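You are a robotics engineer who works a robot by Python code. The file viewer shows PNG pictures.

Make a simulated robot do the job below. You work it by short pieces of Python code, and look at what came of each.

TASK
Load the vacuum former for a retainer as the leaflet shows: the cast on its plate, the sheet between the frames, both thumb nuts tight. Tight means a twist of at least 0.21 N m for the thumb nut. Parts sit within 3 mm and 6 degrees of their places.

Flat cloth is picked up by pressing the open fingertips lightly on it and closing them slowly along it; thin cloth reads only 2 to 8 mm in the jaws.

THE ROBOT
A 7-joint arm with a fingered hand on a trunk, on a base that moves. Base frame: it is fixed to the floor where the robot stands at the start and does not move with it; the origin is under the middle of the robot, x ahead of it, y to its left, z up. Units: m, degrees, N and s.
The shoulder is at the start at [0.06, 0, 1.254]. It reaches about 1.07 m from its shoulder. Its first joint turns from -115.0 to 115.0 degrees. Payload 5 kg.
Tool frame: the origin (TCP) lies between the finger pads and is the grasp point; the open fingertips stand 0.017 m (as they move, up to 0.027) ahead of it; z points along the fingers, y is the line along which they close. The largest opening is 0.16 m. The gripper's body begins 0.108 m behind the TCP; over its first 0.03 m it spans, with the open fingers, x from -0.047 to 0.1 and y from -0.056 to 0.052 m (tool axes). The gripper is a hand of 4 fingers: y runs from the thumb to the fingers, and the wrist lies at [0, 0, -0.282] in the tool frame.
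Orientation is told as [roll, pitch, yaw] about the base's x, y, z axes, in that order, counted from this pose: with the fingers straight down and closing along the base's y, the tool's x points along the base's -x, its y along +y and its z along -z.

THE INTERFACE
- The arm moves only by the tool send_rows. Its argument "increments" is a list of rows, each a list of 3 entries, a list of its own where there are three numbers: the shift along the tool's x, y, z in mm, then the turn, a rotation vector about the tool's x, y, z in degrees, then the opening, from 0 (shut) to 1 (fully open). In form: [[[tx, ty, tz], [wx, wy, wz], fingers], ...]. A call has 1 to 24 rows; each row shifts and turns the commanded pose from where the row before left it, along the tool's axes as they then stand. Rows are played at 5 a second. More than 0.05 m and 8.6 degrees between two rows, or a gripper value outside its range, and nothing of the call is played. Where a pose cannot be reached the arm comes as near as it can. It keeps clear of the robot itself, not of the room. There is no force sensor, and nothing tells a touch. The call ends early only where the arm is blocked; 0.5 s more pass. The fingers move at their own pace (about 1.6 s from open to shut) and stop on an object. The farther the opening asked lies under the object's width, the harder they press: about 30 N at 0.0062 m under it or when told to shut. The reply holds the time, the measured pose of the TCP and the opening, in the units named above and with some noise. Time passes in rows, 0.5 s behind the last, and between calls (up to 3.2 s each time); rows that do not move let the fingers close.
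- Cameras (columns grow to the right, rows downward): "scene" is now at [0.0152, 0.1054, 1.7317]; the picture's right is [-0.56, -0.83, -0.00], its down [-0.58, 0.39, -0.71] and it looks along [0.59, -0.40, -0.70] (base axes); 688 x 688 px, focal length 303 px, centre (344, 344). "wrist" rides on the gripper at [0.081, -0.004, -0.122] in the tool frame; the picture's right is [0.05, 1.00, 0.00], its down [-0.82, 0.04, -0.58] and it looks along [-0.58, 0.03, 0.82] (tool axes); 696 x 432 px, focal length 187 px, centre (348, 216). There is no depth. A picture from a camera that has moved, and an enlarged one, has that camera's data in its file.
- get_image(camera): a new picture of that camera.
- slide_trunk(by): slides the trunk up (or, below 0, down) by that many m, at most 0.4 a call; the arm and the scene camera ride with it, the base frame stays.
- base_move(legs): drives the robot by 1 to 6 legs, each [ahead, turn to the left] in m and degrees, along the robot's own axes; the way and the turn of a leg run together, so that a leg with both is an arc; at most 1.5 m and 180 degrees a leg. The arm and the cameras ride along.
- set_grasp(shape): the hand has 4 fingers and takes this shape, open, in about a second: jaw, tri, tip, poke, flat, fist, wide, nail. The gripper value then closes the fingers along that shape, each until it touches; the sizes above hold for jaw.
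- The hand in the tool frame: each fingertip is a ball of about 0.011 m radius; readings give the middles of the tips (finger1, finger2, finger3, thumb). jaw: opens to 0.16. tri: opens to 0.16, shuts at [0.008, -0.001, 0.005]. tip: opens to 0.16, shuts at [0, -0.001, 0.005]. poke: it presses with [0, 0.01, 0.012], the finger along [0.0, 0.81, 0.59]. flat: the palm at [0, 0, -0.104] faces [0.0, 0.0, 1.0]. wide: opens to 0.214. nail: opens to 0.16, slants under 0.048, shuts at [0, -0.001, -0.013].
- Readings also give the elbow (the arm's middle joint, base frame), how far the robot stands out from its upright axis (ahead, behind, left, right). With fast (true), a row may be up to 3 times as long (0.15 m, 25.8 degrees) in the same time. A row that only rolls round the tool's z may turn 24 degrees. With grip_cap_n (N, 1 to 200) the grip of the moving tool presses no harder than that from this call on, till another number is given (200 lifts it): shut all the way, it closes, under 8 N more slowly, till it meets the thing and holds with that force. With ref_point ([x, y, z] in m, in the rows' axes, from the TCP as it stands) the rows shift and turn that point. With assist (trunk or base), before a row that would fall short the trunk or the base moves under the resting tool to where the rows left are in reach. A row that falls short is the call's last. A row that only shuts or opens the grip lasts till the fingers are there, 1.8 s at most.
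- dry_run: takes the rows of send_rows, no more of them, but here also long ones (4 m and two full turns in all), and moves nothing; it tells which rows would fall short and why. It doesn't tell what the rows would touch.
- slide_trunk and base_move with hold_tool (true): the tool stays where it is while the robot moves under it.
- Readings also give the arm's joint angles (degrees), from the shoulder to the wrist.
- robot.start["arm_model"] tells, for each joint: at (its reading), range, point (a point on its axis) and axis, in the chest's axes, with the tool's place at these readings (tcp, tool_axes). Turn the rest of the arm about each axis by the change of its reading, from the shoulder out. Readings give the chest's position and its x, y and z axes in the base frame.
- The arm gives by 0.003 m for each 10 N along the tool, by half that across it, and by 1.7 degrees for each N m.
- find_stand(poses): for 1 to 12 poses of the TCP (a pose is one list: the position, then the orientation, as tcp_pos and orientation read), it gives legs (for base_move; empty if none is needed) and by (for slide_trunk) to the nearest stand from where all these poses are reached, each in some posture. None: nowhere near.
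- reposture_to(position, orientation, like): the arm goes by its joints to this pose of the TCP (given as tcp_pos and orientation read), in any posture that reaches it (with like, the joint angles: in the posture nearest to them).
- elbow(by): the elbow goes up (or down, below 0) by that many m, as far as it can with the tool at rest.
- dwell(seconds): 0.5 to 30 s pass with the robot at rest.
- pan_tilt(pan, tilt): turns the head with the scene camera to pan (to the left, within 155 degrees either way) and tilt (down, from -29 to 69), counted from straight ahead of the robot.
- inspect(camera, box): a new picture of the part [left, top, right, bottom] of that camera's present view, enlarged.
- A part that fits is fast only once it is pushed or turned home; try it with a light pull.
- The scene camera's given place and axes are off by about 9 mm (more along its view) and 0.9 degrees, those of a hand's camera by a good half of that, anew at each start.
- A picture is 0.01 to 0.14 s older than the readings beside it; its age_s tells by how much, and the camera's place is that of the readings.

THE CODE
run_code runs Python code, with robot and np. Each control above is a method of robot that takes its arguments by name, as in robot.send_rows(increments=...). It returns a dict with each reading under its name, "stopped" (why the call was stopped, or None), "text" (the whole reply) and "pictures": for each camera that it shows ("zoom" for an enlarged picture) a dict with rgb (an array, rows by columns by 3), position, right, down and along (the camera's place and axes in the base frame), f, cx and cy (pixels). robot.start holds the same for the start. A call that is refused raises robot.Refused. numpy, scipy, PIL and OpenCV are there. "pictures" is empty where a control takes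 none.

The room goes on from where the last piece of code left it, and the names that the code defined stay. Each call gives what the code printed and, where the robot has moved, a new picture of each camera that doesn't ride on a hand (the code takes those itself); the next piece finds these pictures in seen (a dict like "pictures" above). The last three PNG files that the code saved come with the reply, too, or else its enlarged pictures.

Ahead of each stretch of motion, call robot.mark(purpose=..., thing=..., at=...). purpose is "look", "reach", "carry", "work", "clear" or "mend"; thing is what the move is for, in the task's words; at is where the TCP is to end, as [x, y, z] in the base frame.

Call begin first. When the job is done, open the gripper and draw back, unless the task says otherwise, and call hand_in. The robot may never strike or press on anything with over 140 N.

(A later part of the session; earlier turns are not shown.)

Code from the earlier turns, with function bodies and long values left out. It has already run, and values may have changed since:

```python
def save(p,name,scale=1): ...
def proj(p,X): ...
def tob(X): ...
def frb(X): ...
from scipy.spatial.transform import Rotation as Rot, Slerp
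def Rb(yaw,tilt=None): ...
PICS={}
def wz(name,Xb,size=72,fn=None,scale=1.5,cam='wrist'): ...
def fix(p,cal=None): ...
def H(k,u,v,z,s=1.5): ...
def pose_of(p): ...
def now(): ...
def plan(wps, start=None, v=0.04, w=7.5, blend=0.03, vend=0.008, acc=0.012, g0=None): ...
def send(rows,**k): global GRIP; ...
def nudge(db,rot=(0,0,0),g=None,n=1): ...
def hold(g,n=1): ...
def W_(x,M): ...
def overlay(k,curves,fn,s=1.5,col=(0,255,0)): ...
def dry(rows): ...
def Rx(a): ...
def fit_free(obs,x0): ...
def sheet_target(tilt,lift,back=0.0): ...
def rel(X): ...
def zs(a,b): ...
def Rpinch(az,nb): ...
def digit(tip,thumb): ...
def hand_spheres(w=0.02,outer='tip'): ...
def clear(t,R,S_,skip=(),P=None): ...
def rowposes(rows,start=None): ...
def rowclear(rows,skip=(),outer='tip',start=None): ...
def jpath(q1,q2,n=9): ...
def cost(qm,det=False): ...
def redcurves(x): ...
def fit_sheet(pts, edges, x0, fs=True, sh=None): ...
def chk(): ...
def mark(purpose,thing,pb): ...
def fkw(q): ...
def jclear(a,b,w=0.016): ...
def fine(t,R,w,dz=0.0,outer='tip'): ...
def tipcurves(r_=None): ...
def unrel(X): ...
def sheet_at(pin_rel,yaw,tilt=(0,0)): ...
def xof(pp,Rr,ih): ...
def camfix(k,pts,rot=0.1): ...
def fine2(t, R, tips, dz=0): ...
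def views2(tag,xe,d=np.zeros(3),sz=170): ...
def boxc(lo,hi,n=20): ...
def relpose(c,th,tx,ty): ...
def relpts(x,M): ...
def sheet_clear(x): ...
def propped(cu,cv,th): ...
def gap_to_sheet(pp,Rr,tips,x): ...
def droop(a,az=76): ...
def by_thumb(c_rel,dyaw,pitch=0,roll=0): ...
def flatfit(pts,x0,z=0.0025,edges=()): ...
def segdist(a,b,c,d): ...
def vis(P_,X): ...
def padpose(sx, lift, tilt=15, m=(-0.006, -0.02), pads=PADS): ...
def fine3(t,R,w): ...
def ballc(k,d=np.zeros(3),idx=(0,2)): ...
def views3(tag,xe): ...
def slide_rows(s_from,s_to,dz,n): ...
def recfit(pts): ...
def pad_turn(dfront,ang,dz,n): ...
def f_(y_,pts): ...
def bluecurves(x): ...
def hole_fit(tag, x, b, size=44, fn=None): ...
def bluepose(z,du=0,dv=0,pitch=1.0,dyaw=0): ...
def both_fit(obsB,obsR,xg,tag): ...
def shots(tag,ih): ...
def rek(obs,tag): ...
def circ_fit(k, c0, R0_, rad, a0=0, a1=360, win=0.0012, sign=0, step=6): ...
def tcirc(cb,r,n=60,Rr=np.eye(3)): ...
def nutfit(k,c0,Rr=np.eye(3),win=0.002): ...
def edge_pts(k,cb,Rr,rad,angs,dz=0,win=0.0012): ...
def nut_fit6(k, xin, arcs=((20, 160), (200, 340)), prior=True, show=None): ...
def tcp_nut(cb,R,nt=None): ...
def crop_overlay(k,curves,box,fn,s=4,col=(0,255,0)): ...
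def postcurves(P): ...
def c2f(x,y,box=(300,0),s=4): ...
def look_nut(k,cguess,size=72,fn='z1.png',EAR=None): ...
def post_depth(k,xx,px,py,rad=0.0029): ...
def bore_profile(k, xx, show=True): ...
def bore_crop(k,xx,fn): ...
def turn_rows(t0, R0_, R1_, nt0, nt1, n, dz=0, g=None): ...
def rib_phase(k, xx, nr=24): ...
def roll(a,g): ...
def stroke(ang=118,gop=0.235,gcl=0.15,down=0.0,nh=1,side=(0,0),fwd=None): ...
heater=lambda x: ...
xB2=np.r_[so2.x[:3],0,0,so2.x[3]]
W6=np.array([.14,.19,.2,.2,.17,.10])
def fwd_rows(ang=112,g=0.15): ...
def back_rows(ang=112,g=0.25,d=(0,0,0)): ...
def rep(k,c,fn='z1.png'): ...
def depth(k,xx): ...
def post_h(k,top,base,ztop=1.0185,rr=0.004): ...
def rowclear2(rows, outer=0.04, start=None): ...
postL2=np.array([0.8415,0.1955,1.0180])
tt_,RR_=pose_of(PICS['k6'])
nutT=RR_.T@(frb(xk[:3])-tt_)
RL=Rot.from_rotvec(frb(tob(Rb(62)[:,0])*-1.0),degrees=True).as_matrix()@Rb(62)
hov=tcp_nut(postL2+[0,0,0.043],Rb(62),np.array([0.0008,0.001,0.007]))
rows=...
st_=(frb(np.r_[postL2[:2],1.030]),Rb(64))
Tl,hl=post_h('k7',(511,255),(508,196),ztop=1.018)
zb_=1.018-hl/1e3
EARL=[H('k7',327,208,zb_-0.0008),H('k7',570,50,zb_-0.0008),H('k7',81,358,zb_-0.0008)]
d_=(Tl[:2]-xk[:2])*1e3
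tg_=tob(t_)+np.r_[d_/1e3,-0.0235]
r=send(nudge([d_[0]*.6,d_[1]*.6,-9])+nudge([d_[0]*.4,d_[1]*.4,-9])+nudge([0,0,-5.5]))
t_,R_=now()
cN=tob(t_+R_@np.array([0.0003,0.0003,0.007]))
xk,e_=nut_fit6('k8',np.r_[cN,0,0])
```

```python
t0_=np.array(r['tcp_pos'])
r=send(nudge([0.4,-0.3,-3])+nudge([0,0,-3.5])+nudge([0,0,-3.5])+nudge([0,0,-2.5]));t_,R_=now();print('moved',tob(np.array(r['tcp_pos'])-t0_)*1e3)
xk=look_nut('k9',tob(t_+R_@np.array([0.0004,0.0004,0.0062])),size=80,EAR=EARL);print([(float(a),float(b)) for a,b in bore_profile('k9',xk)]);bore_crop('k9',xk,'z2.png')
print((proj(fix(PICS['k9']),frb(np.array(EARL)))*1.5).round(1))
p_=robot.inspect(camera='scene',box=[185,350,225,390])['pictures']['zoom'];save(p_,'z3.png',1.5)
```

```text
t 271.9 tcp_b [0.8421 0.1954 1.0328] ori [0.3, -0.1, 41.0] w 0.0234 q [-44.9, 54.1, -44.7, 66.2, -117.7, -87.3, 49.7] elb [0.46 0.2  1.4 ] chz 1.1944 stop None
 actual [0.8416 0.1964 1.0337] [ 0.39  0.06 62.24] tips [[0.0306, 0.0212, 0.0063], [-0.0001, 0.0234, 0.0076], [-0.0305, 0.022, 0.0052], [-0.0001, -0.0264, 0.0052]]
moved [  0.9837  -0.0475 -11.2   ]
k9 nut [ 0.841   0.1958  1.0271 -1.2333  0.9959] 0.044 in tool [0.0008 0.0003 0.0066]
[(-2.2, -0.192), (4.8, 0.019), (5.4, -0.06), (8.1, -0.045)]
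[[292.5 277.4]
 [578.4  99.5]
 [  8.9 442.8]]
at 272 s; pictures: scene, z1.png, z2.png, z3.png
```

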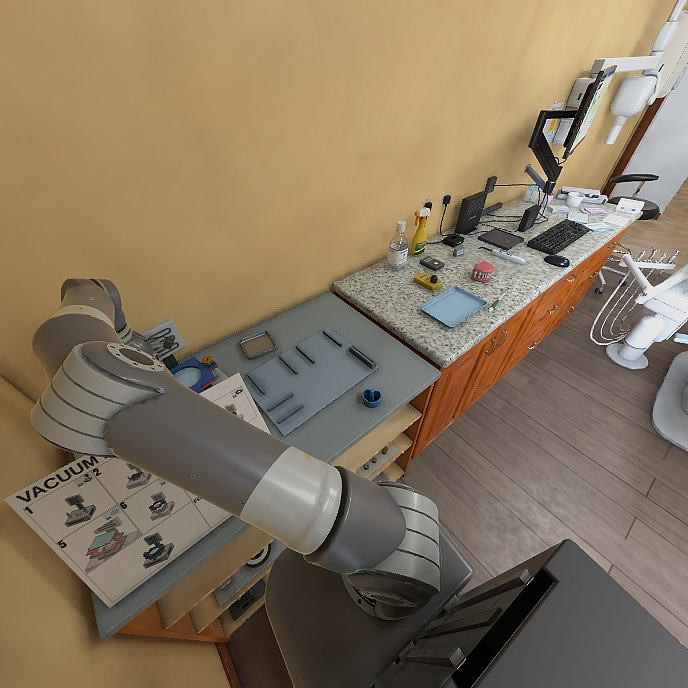

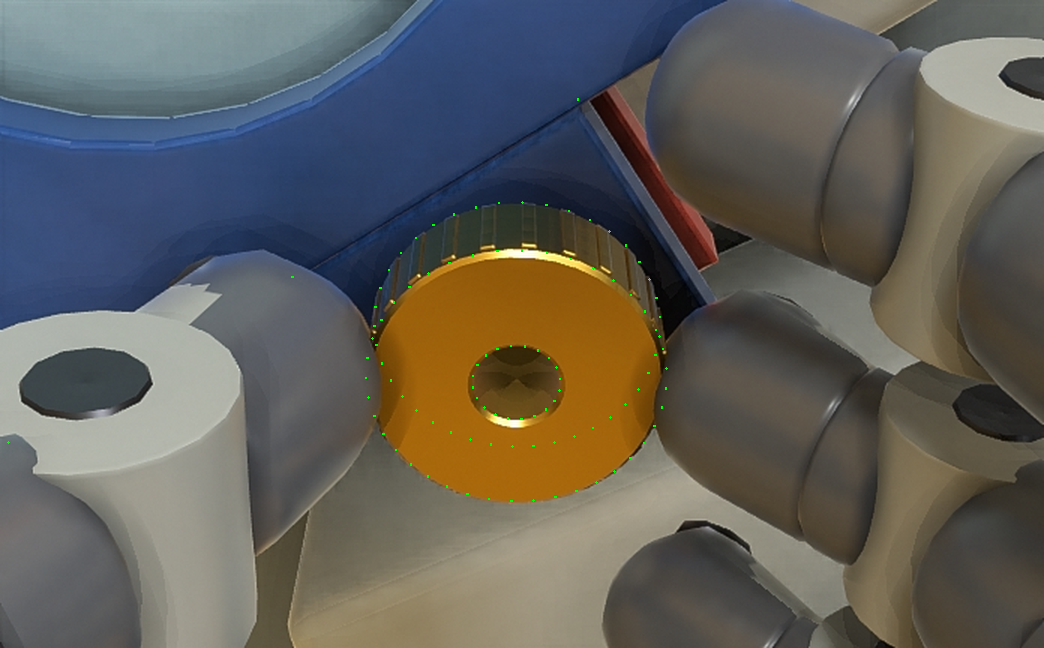

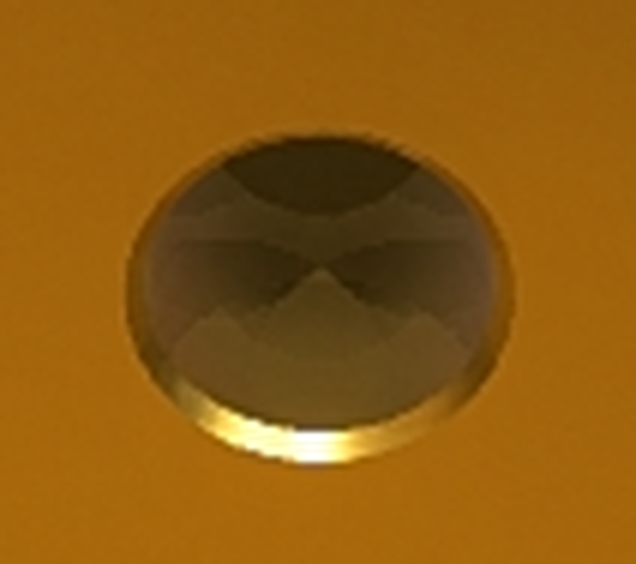

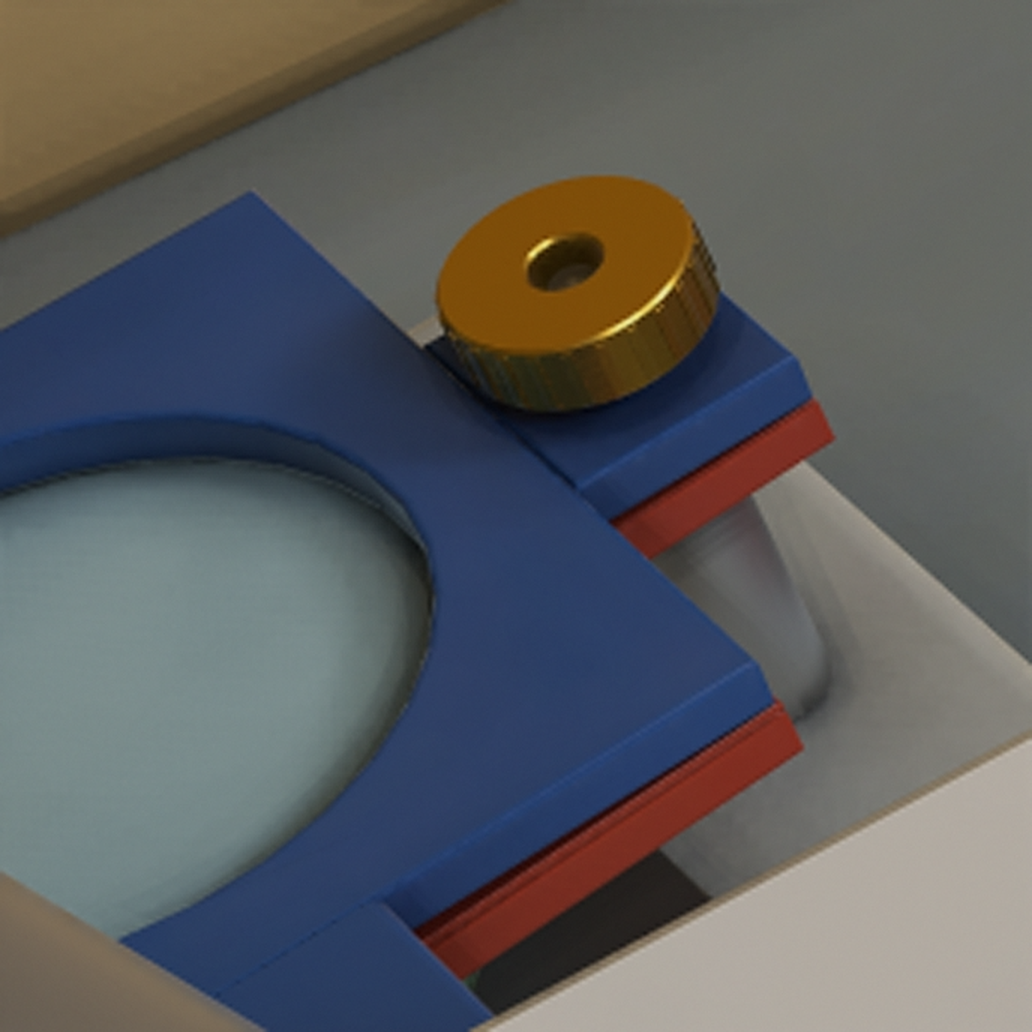

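```python
mark('work','thumb nut',np.r_[postL2[:2],1.032])
r=send([[[0.4,0.2,1.2],[0,0,3],0.15]]+roll(103*np.array([.1,.14,.16,.17,.17,.16,.1]),0.15));NS=1
xk=rep('k10',np.array([0.8415,0.196,1.0265]));bore_crop('k10',xk,'z2.png')
wz('k10w',tob(W_(xB2,[[0,0.0,0]]))[0],size=260,fn='z3.png')
```

```text
t 273.9 tcp_b [0.8408 0.1954 1.0305] ori [-0.1, 0.1, -65.2] w 0.0234 q [-48.9, 57.8, -54.2, 66.7, -108.0, -90.8, 153.5] elb [0.45 0.22 1.38] chz 1.1944 stop None
 actual [0.8416 0.1963 1.0315] [ -0.05   0.19 -43.92] tips [[0.0306, 0.0212, 0.0063], [-0.0001, 0.0234, 0.0076], [-0.0305, 0.022, 0.0052], [-0.0003, -0.0264, 0.0049]]
k10 nut [ 0.8422  0.1958  1.0272 -0.0236  1.1795] 0.066 in tool [-0.0008  0.0001  0.0044]
   1 [2.3, 0.0049] [(-2.2, -0.067), (5.4, -0.048), (7.8, -0.08), (11.5, 0.147)]
at 274 s; pictures: scene, z1.png, z2.png, z3.png
```

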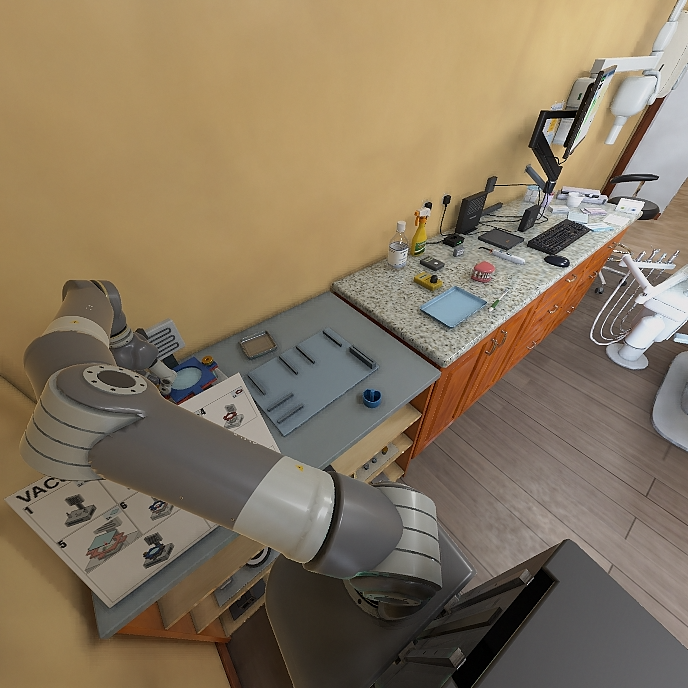

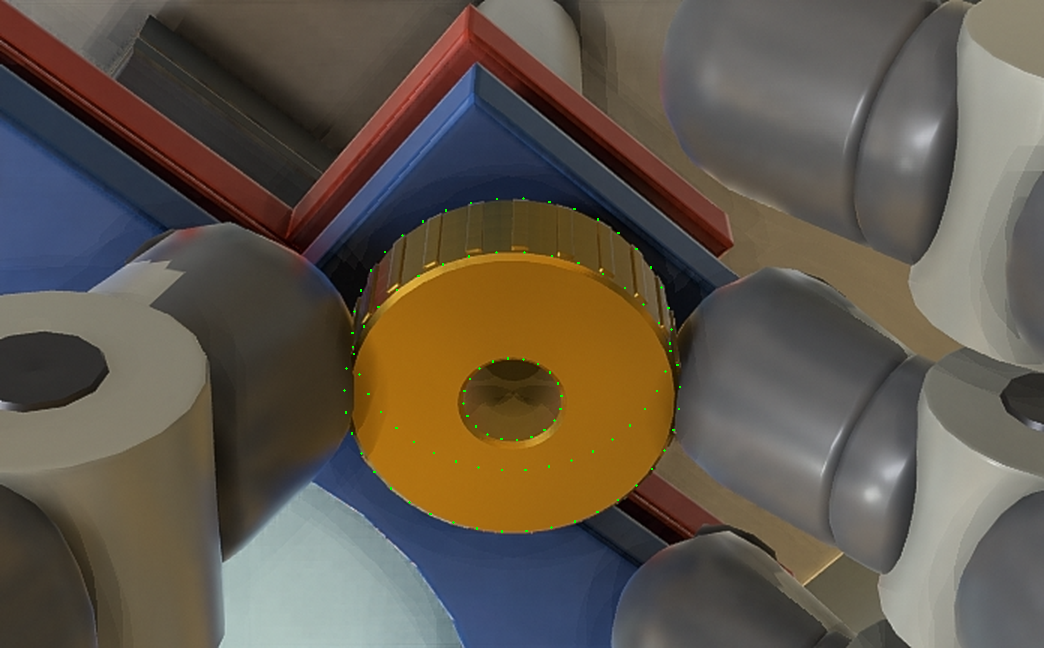

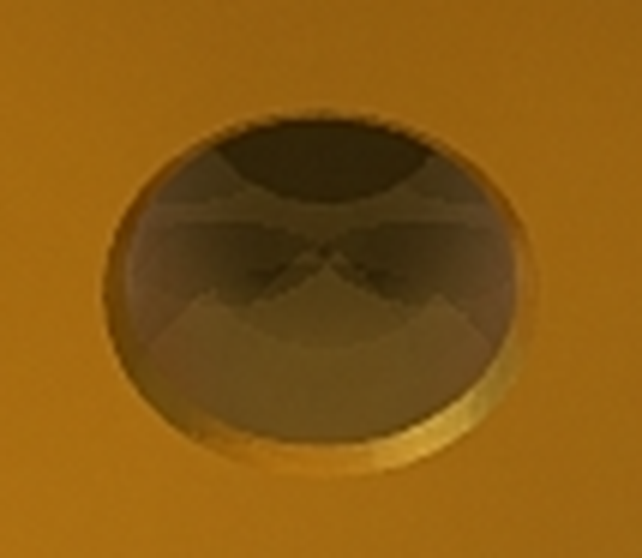

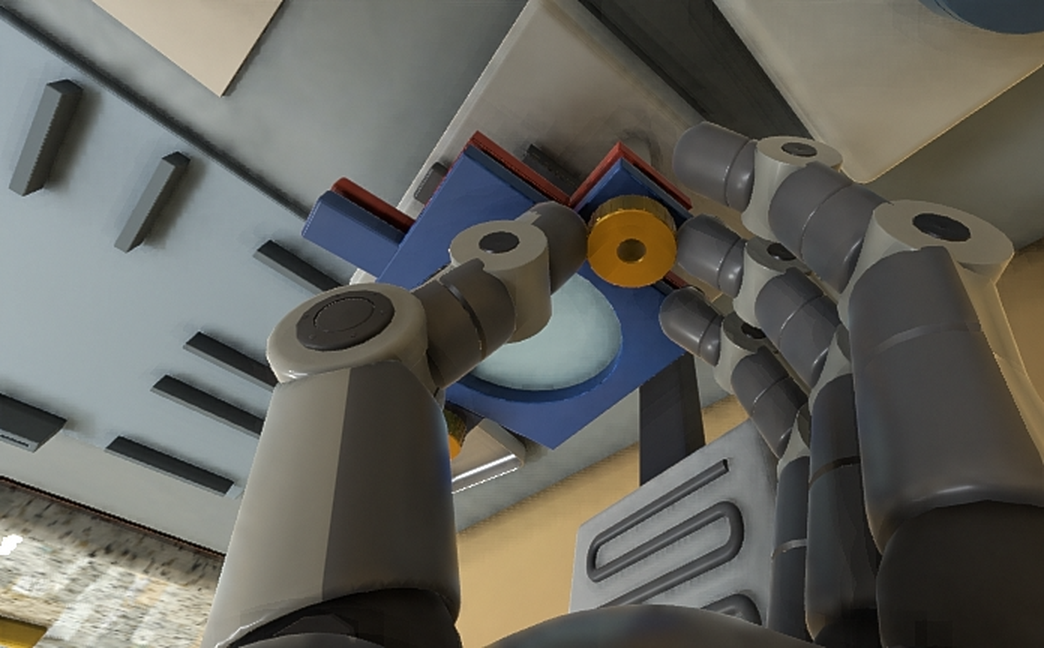

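```python
def intool(k,xx):
    tt_,RR_=pose_of(PICS[k]);return RR_.T@(frb(xx[:3])-tt_)
LOG=[]
def run_strokes(n,cn,ang,home,ztool=0.0080,first=None,k='k11'):
    global r,NS,xk
    nt=first
    for i_ in range(n):
        dz=float(np.clip((nt[2]-ztool)*1e3,-3.5,0.6));sx=float(np.clip(nt[0]*1e3*0.5,-.5,.5));sy=float(np.clip((nt[1]-0.0003)*1e3*0.5,-.5,.5))
        if dz<-1: rows=hold(0.25,1)+[[[sx,sy,dz],[0,0,0],0.25]]+roll(-ang*W6,0.25)
        else: rows=back_rows(ang,0.25,(sx,sy,dz))
        r=send(rows+fwd_rows(ang));NS+=1
        xk=rep(k,cn);cn=xk[:3].copy();nt=intool(k,xk);off_=np.linalg.norm(tob(r['tcp_pos'])[:2]-home);LOG.append((NS,nt.copy(),xk.copy()))
        if off_>0.0035 or r['stopped'] or r['elbow'][2]<1.32: print('ABORT',off_);break
    return nt
nt_=run_strokes(2,xk[:3],106,np.array([0.8412,0.1954]),first=intool('k10',xk))
bore_crop('k11',xk,'z2.png')
p_=robot.inspect(camera='scene',box=[165,350,225,410])['pictures']['zoom'];save(p_,'z3.png',1.5)
```

```text
t 279.2 tcp_b [0.8407 0.1969 1.0348] ori [0.1, 0.2, -65.1] w 0.0255 q [-49.0, 57.4, -54.2, 66.8, -108.2, -90.8, 153.5] elb [0.45 0.22 1.38] chz 1.1944 stop None
 actual [0.8418 0.1968 1.0349] [  0.     0.12 -43.94] tips [[0.0301, 0.0214, 0.006], [-0.0001, 0.0234, 0.0076], [-0.0297, 0.021, 0.0063], [-0.0003, -0.0249, 0.0038]]
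k11 nut [0.8425 0.196  1.0264 0.4054 1.0011] 0.048 in tool [-0.0011 -0.0001  0.0085]
   2 [5.9, 0.0066] [(-2.4, -0.065), (4.8, -0.06), (6.1, 0.048), (7.5, -0.069)]
t 284.3 tcp_b [0.8412 0.1963 1.0343] ori [-0.2, 0.1, -65.1] w 0.0258 q [-49.0, 57.8, -54.7, 66.5, -107.6, -91.2, 153.4] elb [0.45 0.22 1.38] chz 1.1944 stop None
 actual [0.8427 0.1956 1.0338] [ -0.04   0.16 -43.77] tips [[0.0304, 0.0223, 0.0059], [-0.0001, 0.0234, 0.0076], [-0.0297, 0.0221, 0.0057], [-0.0003, -0.0249, 0.0038]]
k11 nut [ 0.8432  0.1955  1.0261 -0.1648  1.4251] 0.049 in tool [-0.0005  0.0007  0.0076]
   3 [8.1, 0.0054] [(-2.3, -0.059), (4.6, -0.08), (6.2, 0.039), (7.0, -0.058)]
at 284 s; pictures: scene, z1.png, z2.png, z3.png
```

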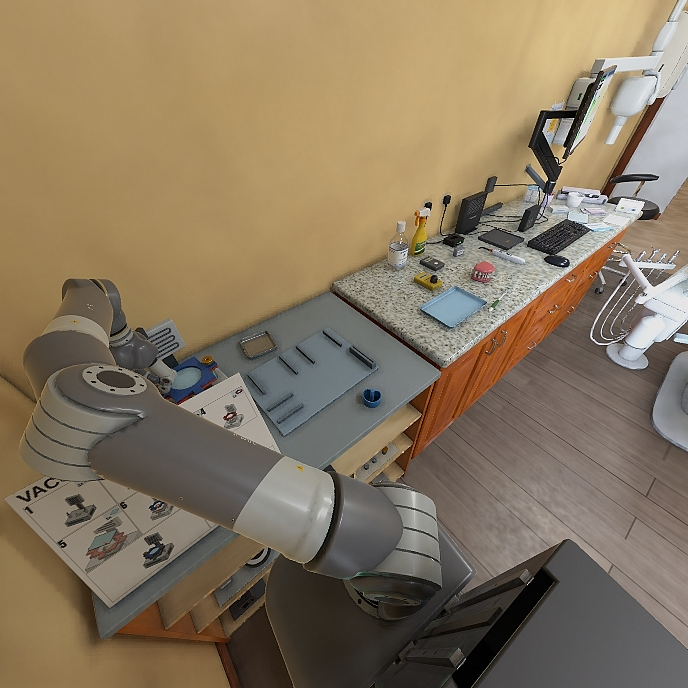

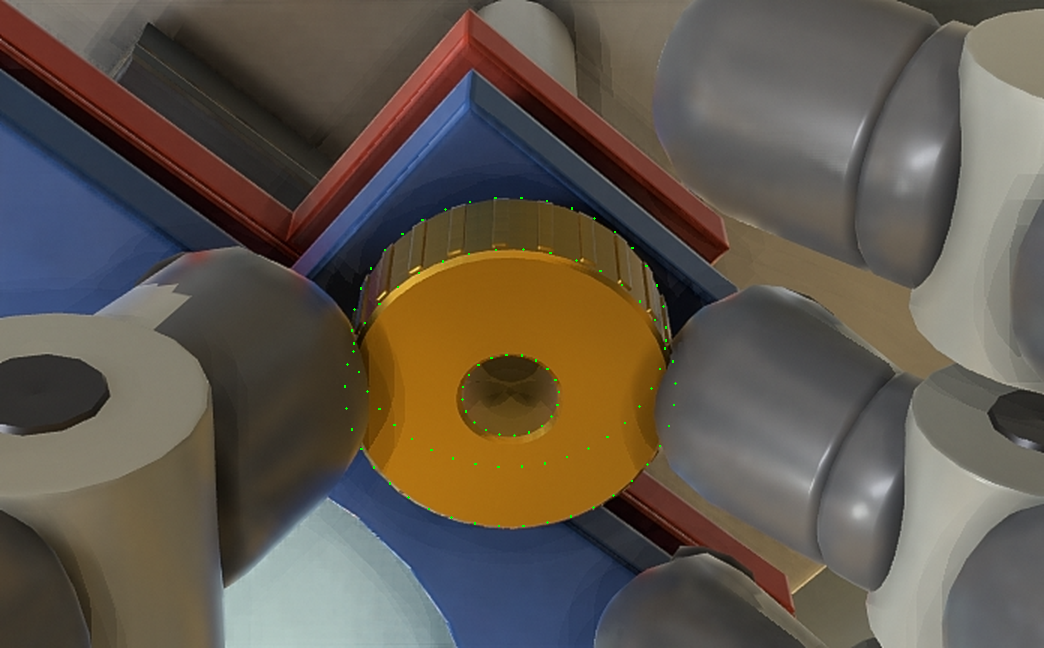

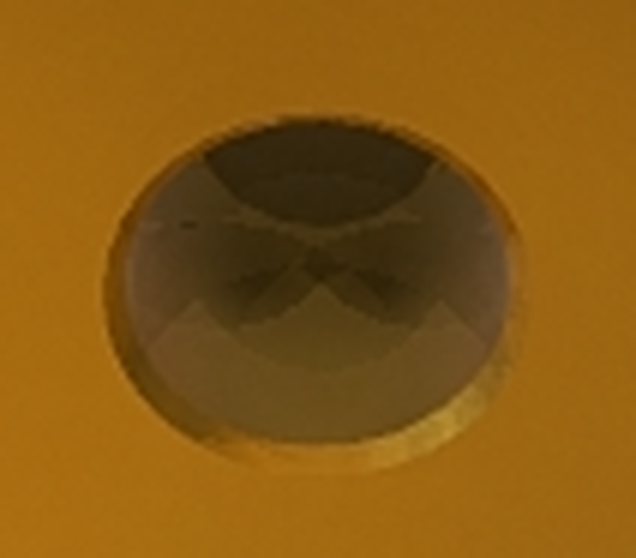

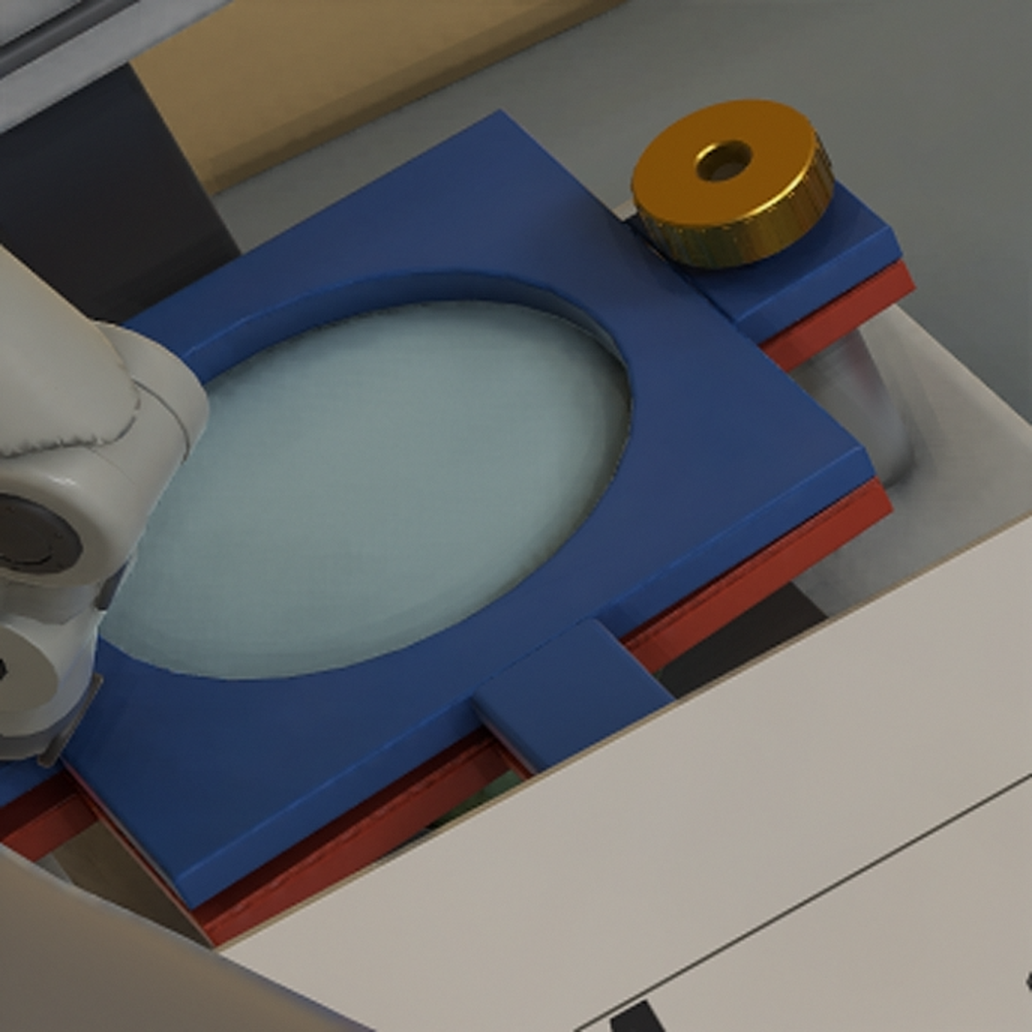

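```python
nt_=run_strokes(3,xk[:3],106,np.array([0.8412,0.1960]),first=nt_)
bore_crop('k11',xk,'z2.png')
p_=robot.inspect(camera='scene',box=[165,350,225,410])['pictures']['zoom'];save(p_,'z3.png',1.5)
```

```text
t 289.6 tcp_b [0.8413 0.1944 1.0338] ori [-0.2, 0.1, -65.1] w 0.0247 q [-48.8, 57.5, -54.2, 66.6, -108.2, -91.0, 153.4] elb [0.45 0.22 1.39] chz 1.1944 stop None
 actual [0.8418 0.1949 1.034 ] [ -0.13   0.12 -43.83] tips [[0.03, 0.02, 0.0047], [-0.0001, 0.0234, 0.0076], [-0.0302, 0.0199, 0.0057], [-0.0007, -0.0238, 0.0035]]
k11 nut [0.8426 0.1957 1.0251 0.424  1.1875] 0.055 in tool [-0.0001  0.0011  0.0089]
   4 [9.1, 0.0056] [(-2.3, -0.065), (4.2, -0.063), (6.3, 0.036), (6.8, -0.051)]
t 294.9 tcp_b [0.8429 0.1949 1.0331] ori [0.0, 0.1, -65.2] w 0.026 q [-48.8, 57.9, -54.6, 66.1, -107.5, -91.5, 153.7] elb [0.46 0.21 1.38] chz 1.1944 stop None
 actual [0.8431 0.1959 1.0347] [ -0.16   0.13 -43.91] tips [[0.0301, 0.0214, 0.0061], [-0.0005, 0.0227, 0.0052], [-0.0299, 0.0204, 0.006], [0.0005, -0.0264, 0.0038]]
k11 nut [0.8419 0.1956 1.0256 0.1854 0.9097] 0.042 in tool [ 0.0006 -0.001   0.0091]
   5 [10.2, 0.0031] [(-2.5, -0.06), (3.2, -0.038), (3.5, -0.036), (4.0, -0.037), (9.5, -0.043)]
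t 300.3 tcp_b [0.8422 0.1952 1.0325] ori [0.0, 0.4, -65.3] w 0.0241 q [-48.6, 57.7, -54.3, 66.2, -107.7, -91.5, 153.8] elb [0.45 0.22 1.38] chz 1.1938 stop None
 actual [0.8419 0.1952 1.0336] [ -0.06   0.26 -43.99] tips [[0.0302, 0.0198, 0.006], [-0.0004, 0.0241, 0.0063], [-0.0304, 0.0226, 0.0063], [-0.0004, -0.0255, 0.0043]]
k11 nut [0.8421 0.1954 1.0253 0.2848 0.8853] 0.04 in tool [0.0001 0.0001 0.0083]
   6 [10.6, 0.0045] [(-2.4, -0.065), (3.3, -0.057), (8.7, 0.048), (9.6, -0.062)]
at 301 s; pictures: scene, z1.png, z2.png, z3.png
```

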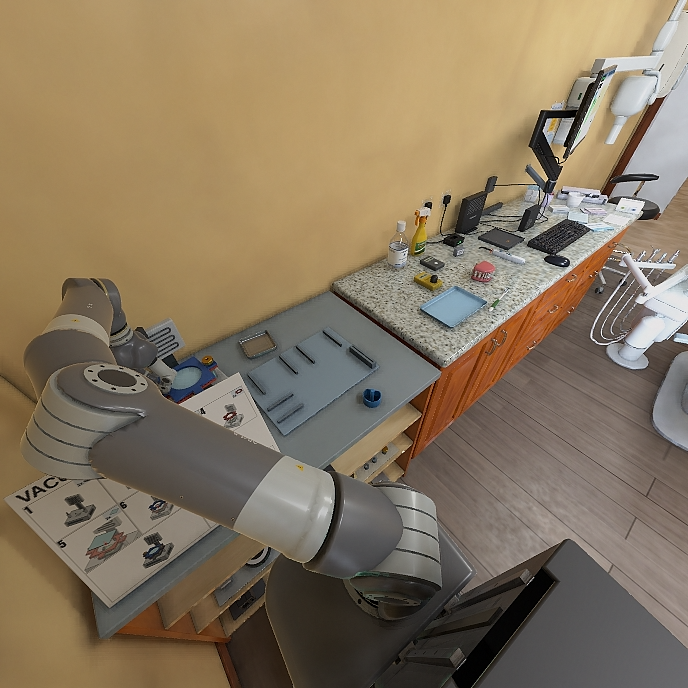

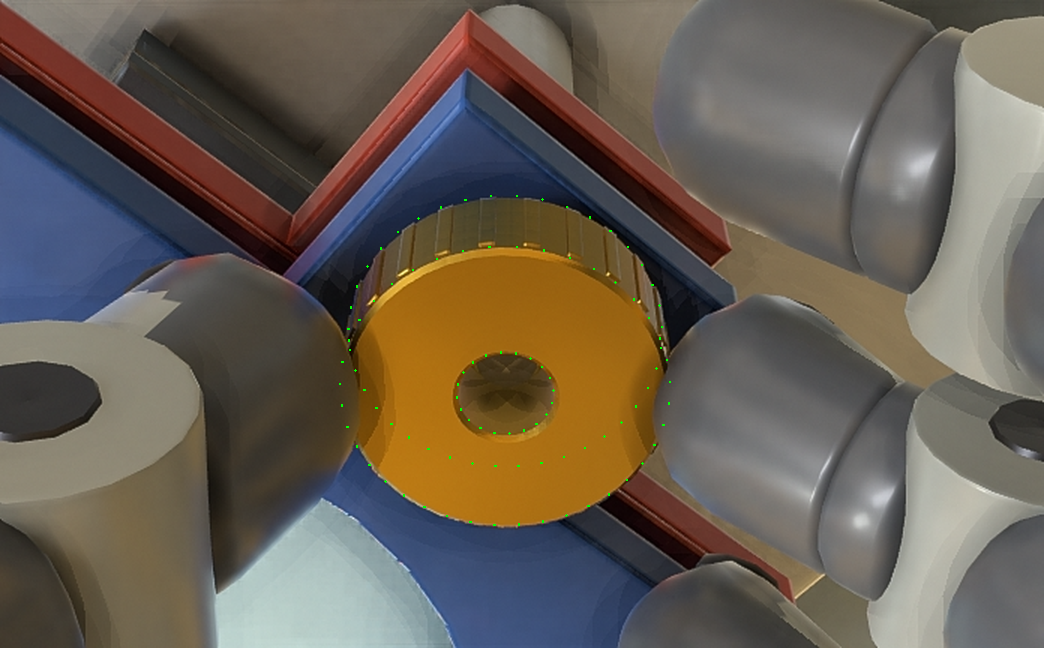

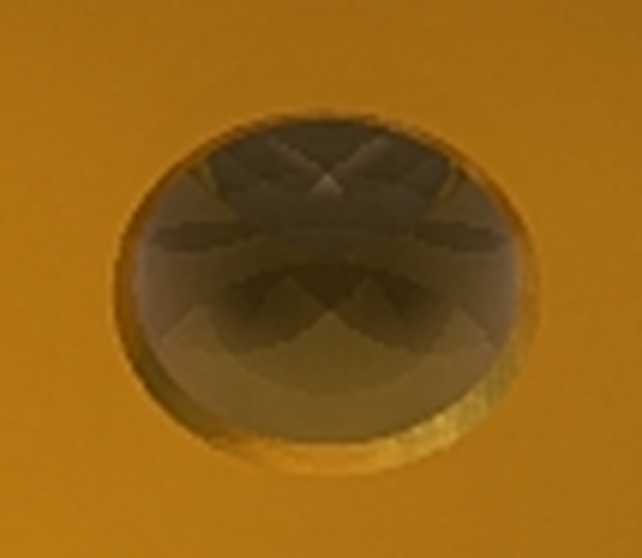

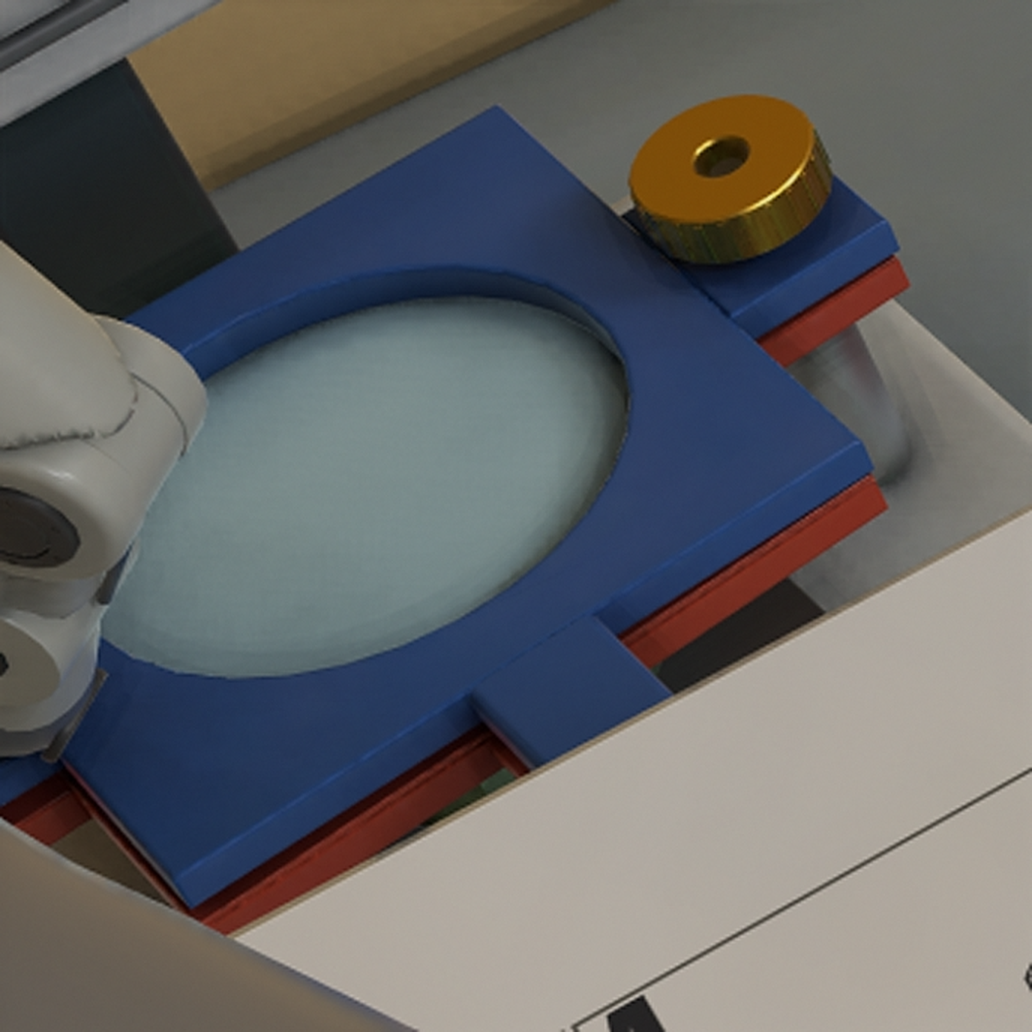

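```python
nt_=run_strokes(4,xk[:3],106,np.array([0.8418,0.1953]),first=nt_)
bore_crop('k11',xk,'z2.png')
p_=robot.inspect(camera='scene',box=[165,350,225,410])['pictures']['zoom'];save(p_,'z3.png',1.5)
```

```text
t 305.9 tcp_b [0.8418 0.1943 1.0318] ori [-0.2, 0.1, -65.5] w 0.024 q [-49.1, 58.0, -55.0, 66.4, -107.4, -91.6, 153.9] elb [0.45 0.22 1.38] chz 1.1938 stop None
 actual [0.8417 0.1948 1.0328] [ -0.26   0.09 -44.25] tips [[0.0302, 0.021, 0.006], [-0.0001, 0.0249, 0.007], [-0.0303, 0.0208, 0.0054], [0.0001, -0.0225, 0.0042]]
k11 nut [0.8425 0.1957 1.0242 0.0299 1.1573] 0.046 in tool [0.     0.001  0.0085]
   7 [12.4, 0.0033] [(-2.3, -0.06), (3.0, -0.072), (8.4, 0.044), (9.5, -0.064)]
t 311.3 tcp_b [0.8413 0.1941 1.0326] ori [-0.1, 0.1, -65.0] w 0.0258 q [-48.9, 57.8, -54.5, 66.6, -107.8, -91.0, 153.2] elb [0.45 0.21 1.38] chz 1.1943 stop None
 actual [0.8416 0.1968 1.0322] [ -0.13   0.23 -43.74] tips [[0.0306, 0.0221, 0.0064], [0.0002, 0.0246, 0.0068], [-0.0301, 0.0217, 0.0052], [0.0003, -0.0255, 0.004]]
k11 nut [ 0.8419  0.1972  1.0244 -0.1104  1.0899] 0.055 in tool [-0.      0.001   0.0076]
   8 [14.5, 0.0053] [(-2.4, -0.068), (2.7, -0.078), (5.3, 0.048), (8.0, 0.043), (9.7, -0.064)]
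t 317.8 tcp_b [0.8411 0.194  1.0327] ori [-0.2, 0.0, -65.2] w 0.025 q [-49.0, 58.1, -54.9, 66.3, -107.3, -91.5, 153.6] elb [0.46 0.22 1.38] chz 1.1943 stop None
 actual [0.8416 0.1954 1.0316] [ -0.28   0.09 -43.94] tips [[0.0297, 0.0204, 0.0042], [0.0002, 0.0246, 0.0068], [-0.0298, 0.0198, 0.0051], [0.0005, -0.0252, 0.0041]]
k11 nut [0.842  0.196  1.0232 0.1884 0.8058] 0.062 in tool [0.0001 0.0007 0.0082]
   9 [2.4, 0.0079] [(-2.3, -0.048), (2.5, -0.052), (4.9, 0.114), (7.6, 0.04), (9.6, -0.074)]
t 324.4 tcp_b [0.8426 0.1949 1.0321] ori [-0.1, -0.1, -65.2] w 0.0239 q [-49.2, 58.3, -55.4, 66.3, -106.9, -91.6, 153.5] elb [0.45 0.22 1.38] chz 1.1943 stop None
 actual [0.8424 0.1957 1.0321] [ -0.21   0.16 -43.96] tips [[0.03, 0.0207, 0.0058], [0.0002, 0.0246, 0.0068], [-0.0299, 0.0213, 0.0061], [0.0005, -0.0252, 0.0041]]
k11 nut [0.842  0.196  1.0232 0.0113 1.0559] 0.057 in tool [ 0.0005 -0.0001  0.0089]
   10 [4.6, 0.0053] [(-2.5, -0.058), (1.6, -0.039), (2.3, -0.043), (4.4, 0.108), (6.1, -0.037), (9.7, -0.077)]
at 324 s; pictures: scene, z1.png, z2.png, z3.png
```

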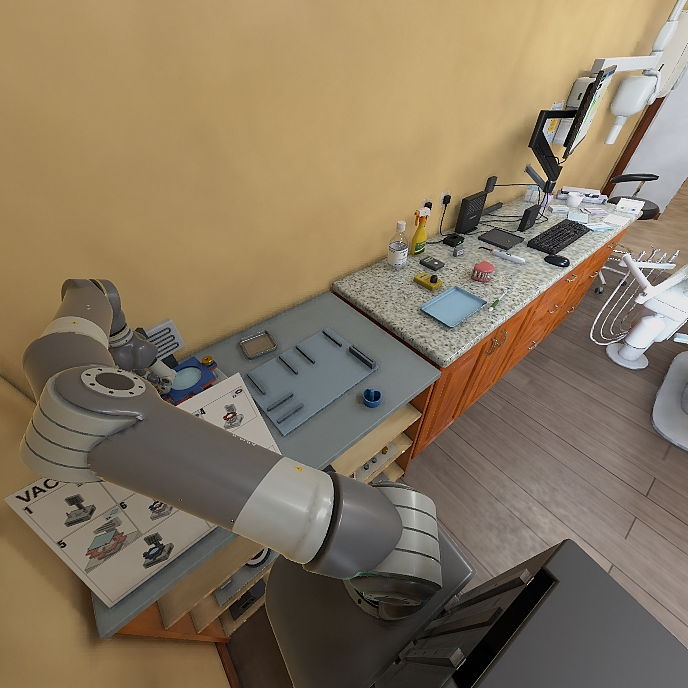

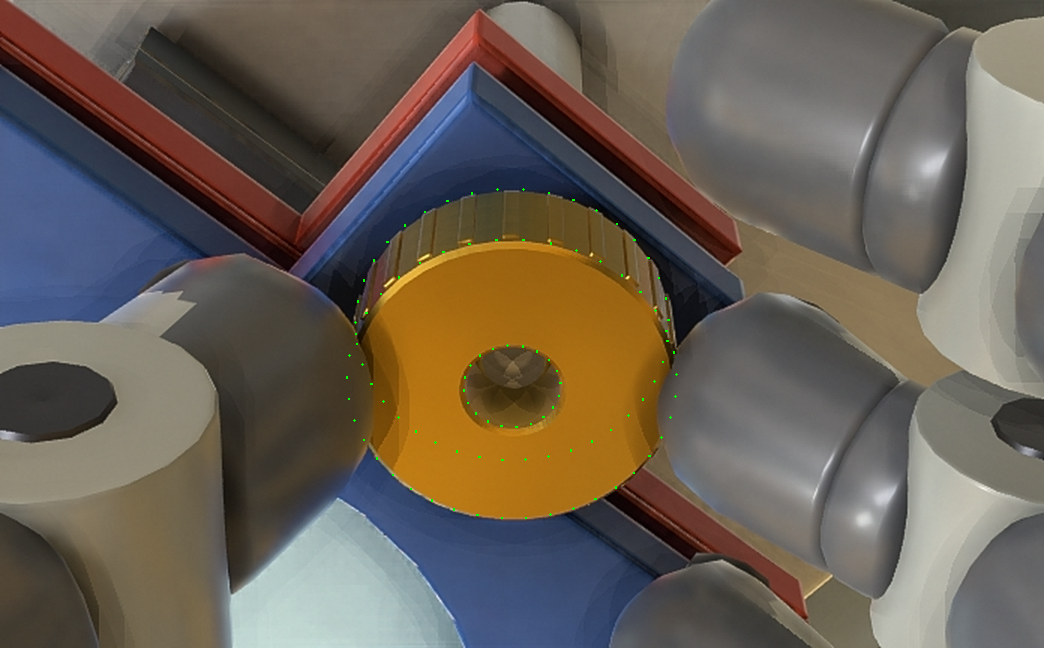

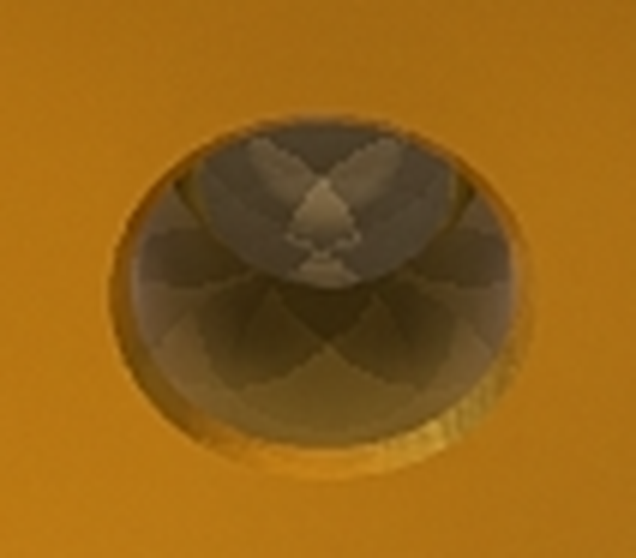

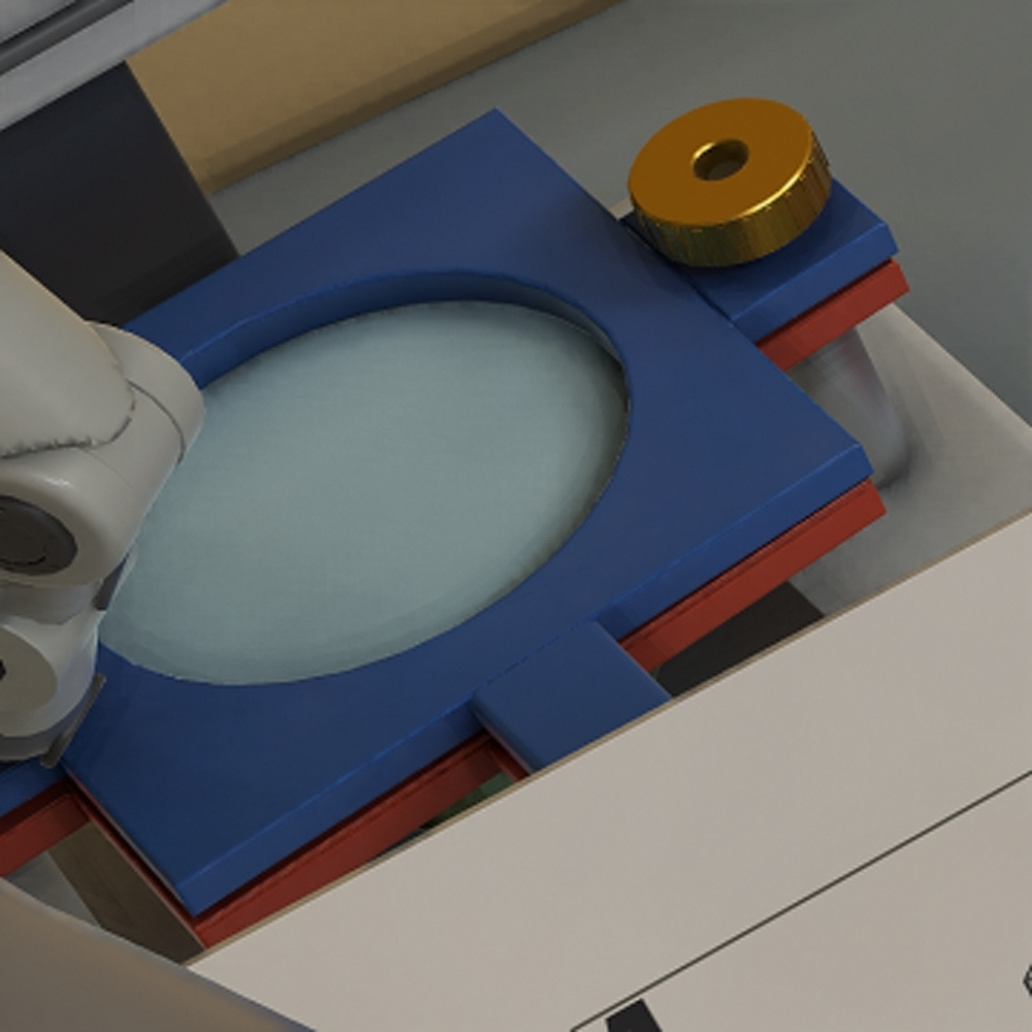

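```python
nt_=run_strokes(3,xk[:3],101,np.array([0.8418,0.1950]),first=nt_)
bore_crop('k11',xk,'z2.png')
p_=robot.inspect(camera='scene',box=[165,350,225,410])['pictures']['zoom'];save(p_,'z3.png',1.5)
```

```text
t 329.7 tcp_b [0.8414 0.1956 1.0324] ori [0.2, 0.2, -65.0] w 0.0252 q [-49.1, 57.9, -54.8, 66.7, -107.3, -91.1, 153.1] elb [0.45 0.22 1.38] chz 1.1941 stop None
 actual [0.8416 0.197  1.0311] [  0.04   0.34 -43.84] tips [[0.0305, 0.0204, 0.0068], [0.0002, 0.0246, 0.0068], [-0.0297, 0.0202, 0.0056], [0.0005, -0.0252, 0.0041]]
k11 nut [0.8422 0.1966 1.0224 0.3013 0.8341] 0.05 in tool [-0.0008  0.0001  0.0087]
   11 [14.3, 0.0046] [(-2.4, -0.06), (1.7, -0.055), (2.0, -0.051), (4.3, 0.111), (9.6, -0.072)]
t 334.8 tcp_b [0.842  0.1955 1.0323] ori [-0.2, 0.1, -65.0] w 0.0244 q [-49.2, 58.2, -55.2, 66.5, -107.0, -91.3, 153.2] elb [0.46 0.22 1.38] chz 1.1942 stop None
 actual [0.8414 0.1958 1.0319] [ -0.04   0.14 -43.8 ] tips [[0.0305, 0.0204, 0.0068], [0.0002, 0.0246, 0.0068], [-0.0297, 0.0202, 0.0056], [-0.0002, -0.0263, 0.0039]]
k11 nut [0.8416 0.1955 1.0227 0.1164 0.591 ] 0.063 in tool [-0.0003 -0.      0.0092]
   12 [5.9, 0.0062] [(-2.5, -0.071), (1.3, -0.057), (3.9, 0.119), (6.1, -0.038), (9.5, -0.063), (9.7, -0.062)]
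t 339.9 tcp_b [0.8416 0.1941 1.0305] ori [0.0, 0.4, -65.2] w 0.025 q [-49.1, 58.3, -55.3, 66.6, -106.6, -91.5, 153.2] elb [0.45 0.22 1.38] chz 1.1942 stop None
 actual [0.8416 0.1948 1.0305] [ -0.     0.39 -44.09] tips [[0.0305, 0.0204, 0.0068], [-0.0001, 0.0239, 0.0061], [-0.0304, 0.0223, 0.0057], [-0.0006, -0.025, 0.0036]]
k11 nut [0.842  0.1955 1.0216 0.0649 0.5845] 0.044 in tool [0.0001 0.0007 0.0089]
   13 [0.5, 0.0067] [(-2.5, -0.08), (0.9, -0.063), (1.1, -0.063), (3.4, 0.13), (9.8, -0.075)]
at 340 s; pictures: scene, z1.png, z2.png, z3.png
```

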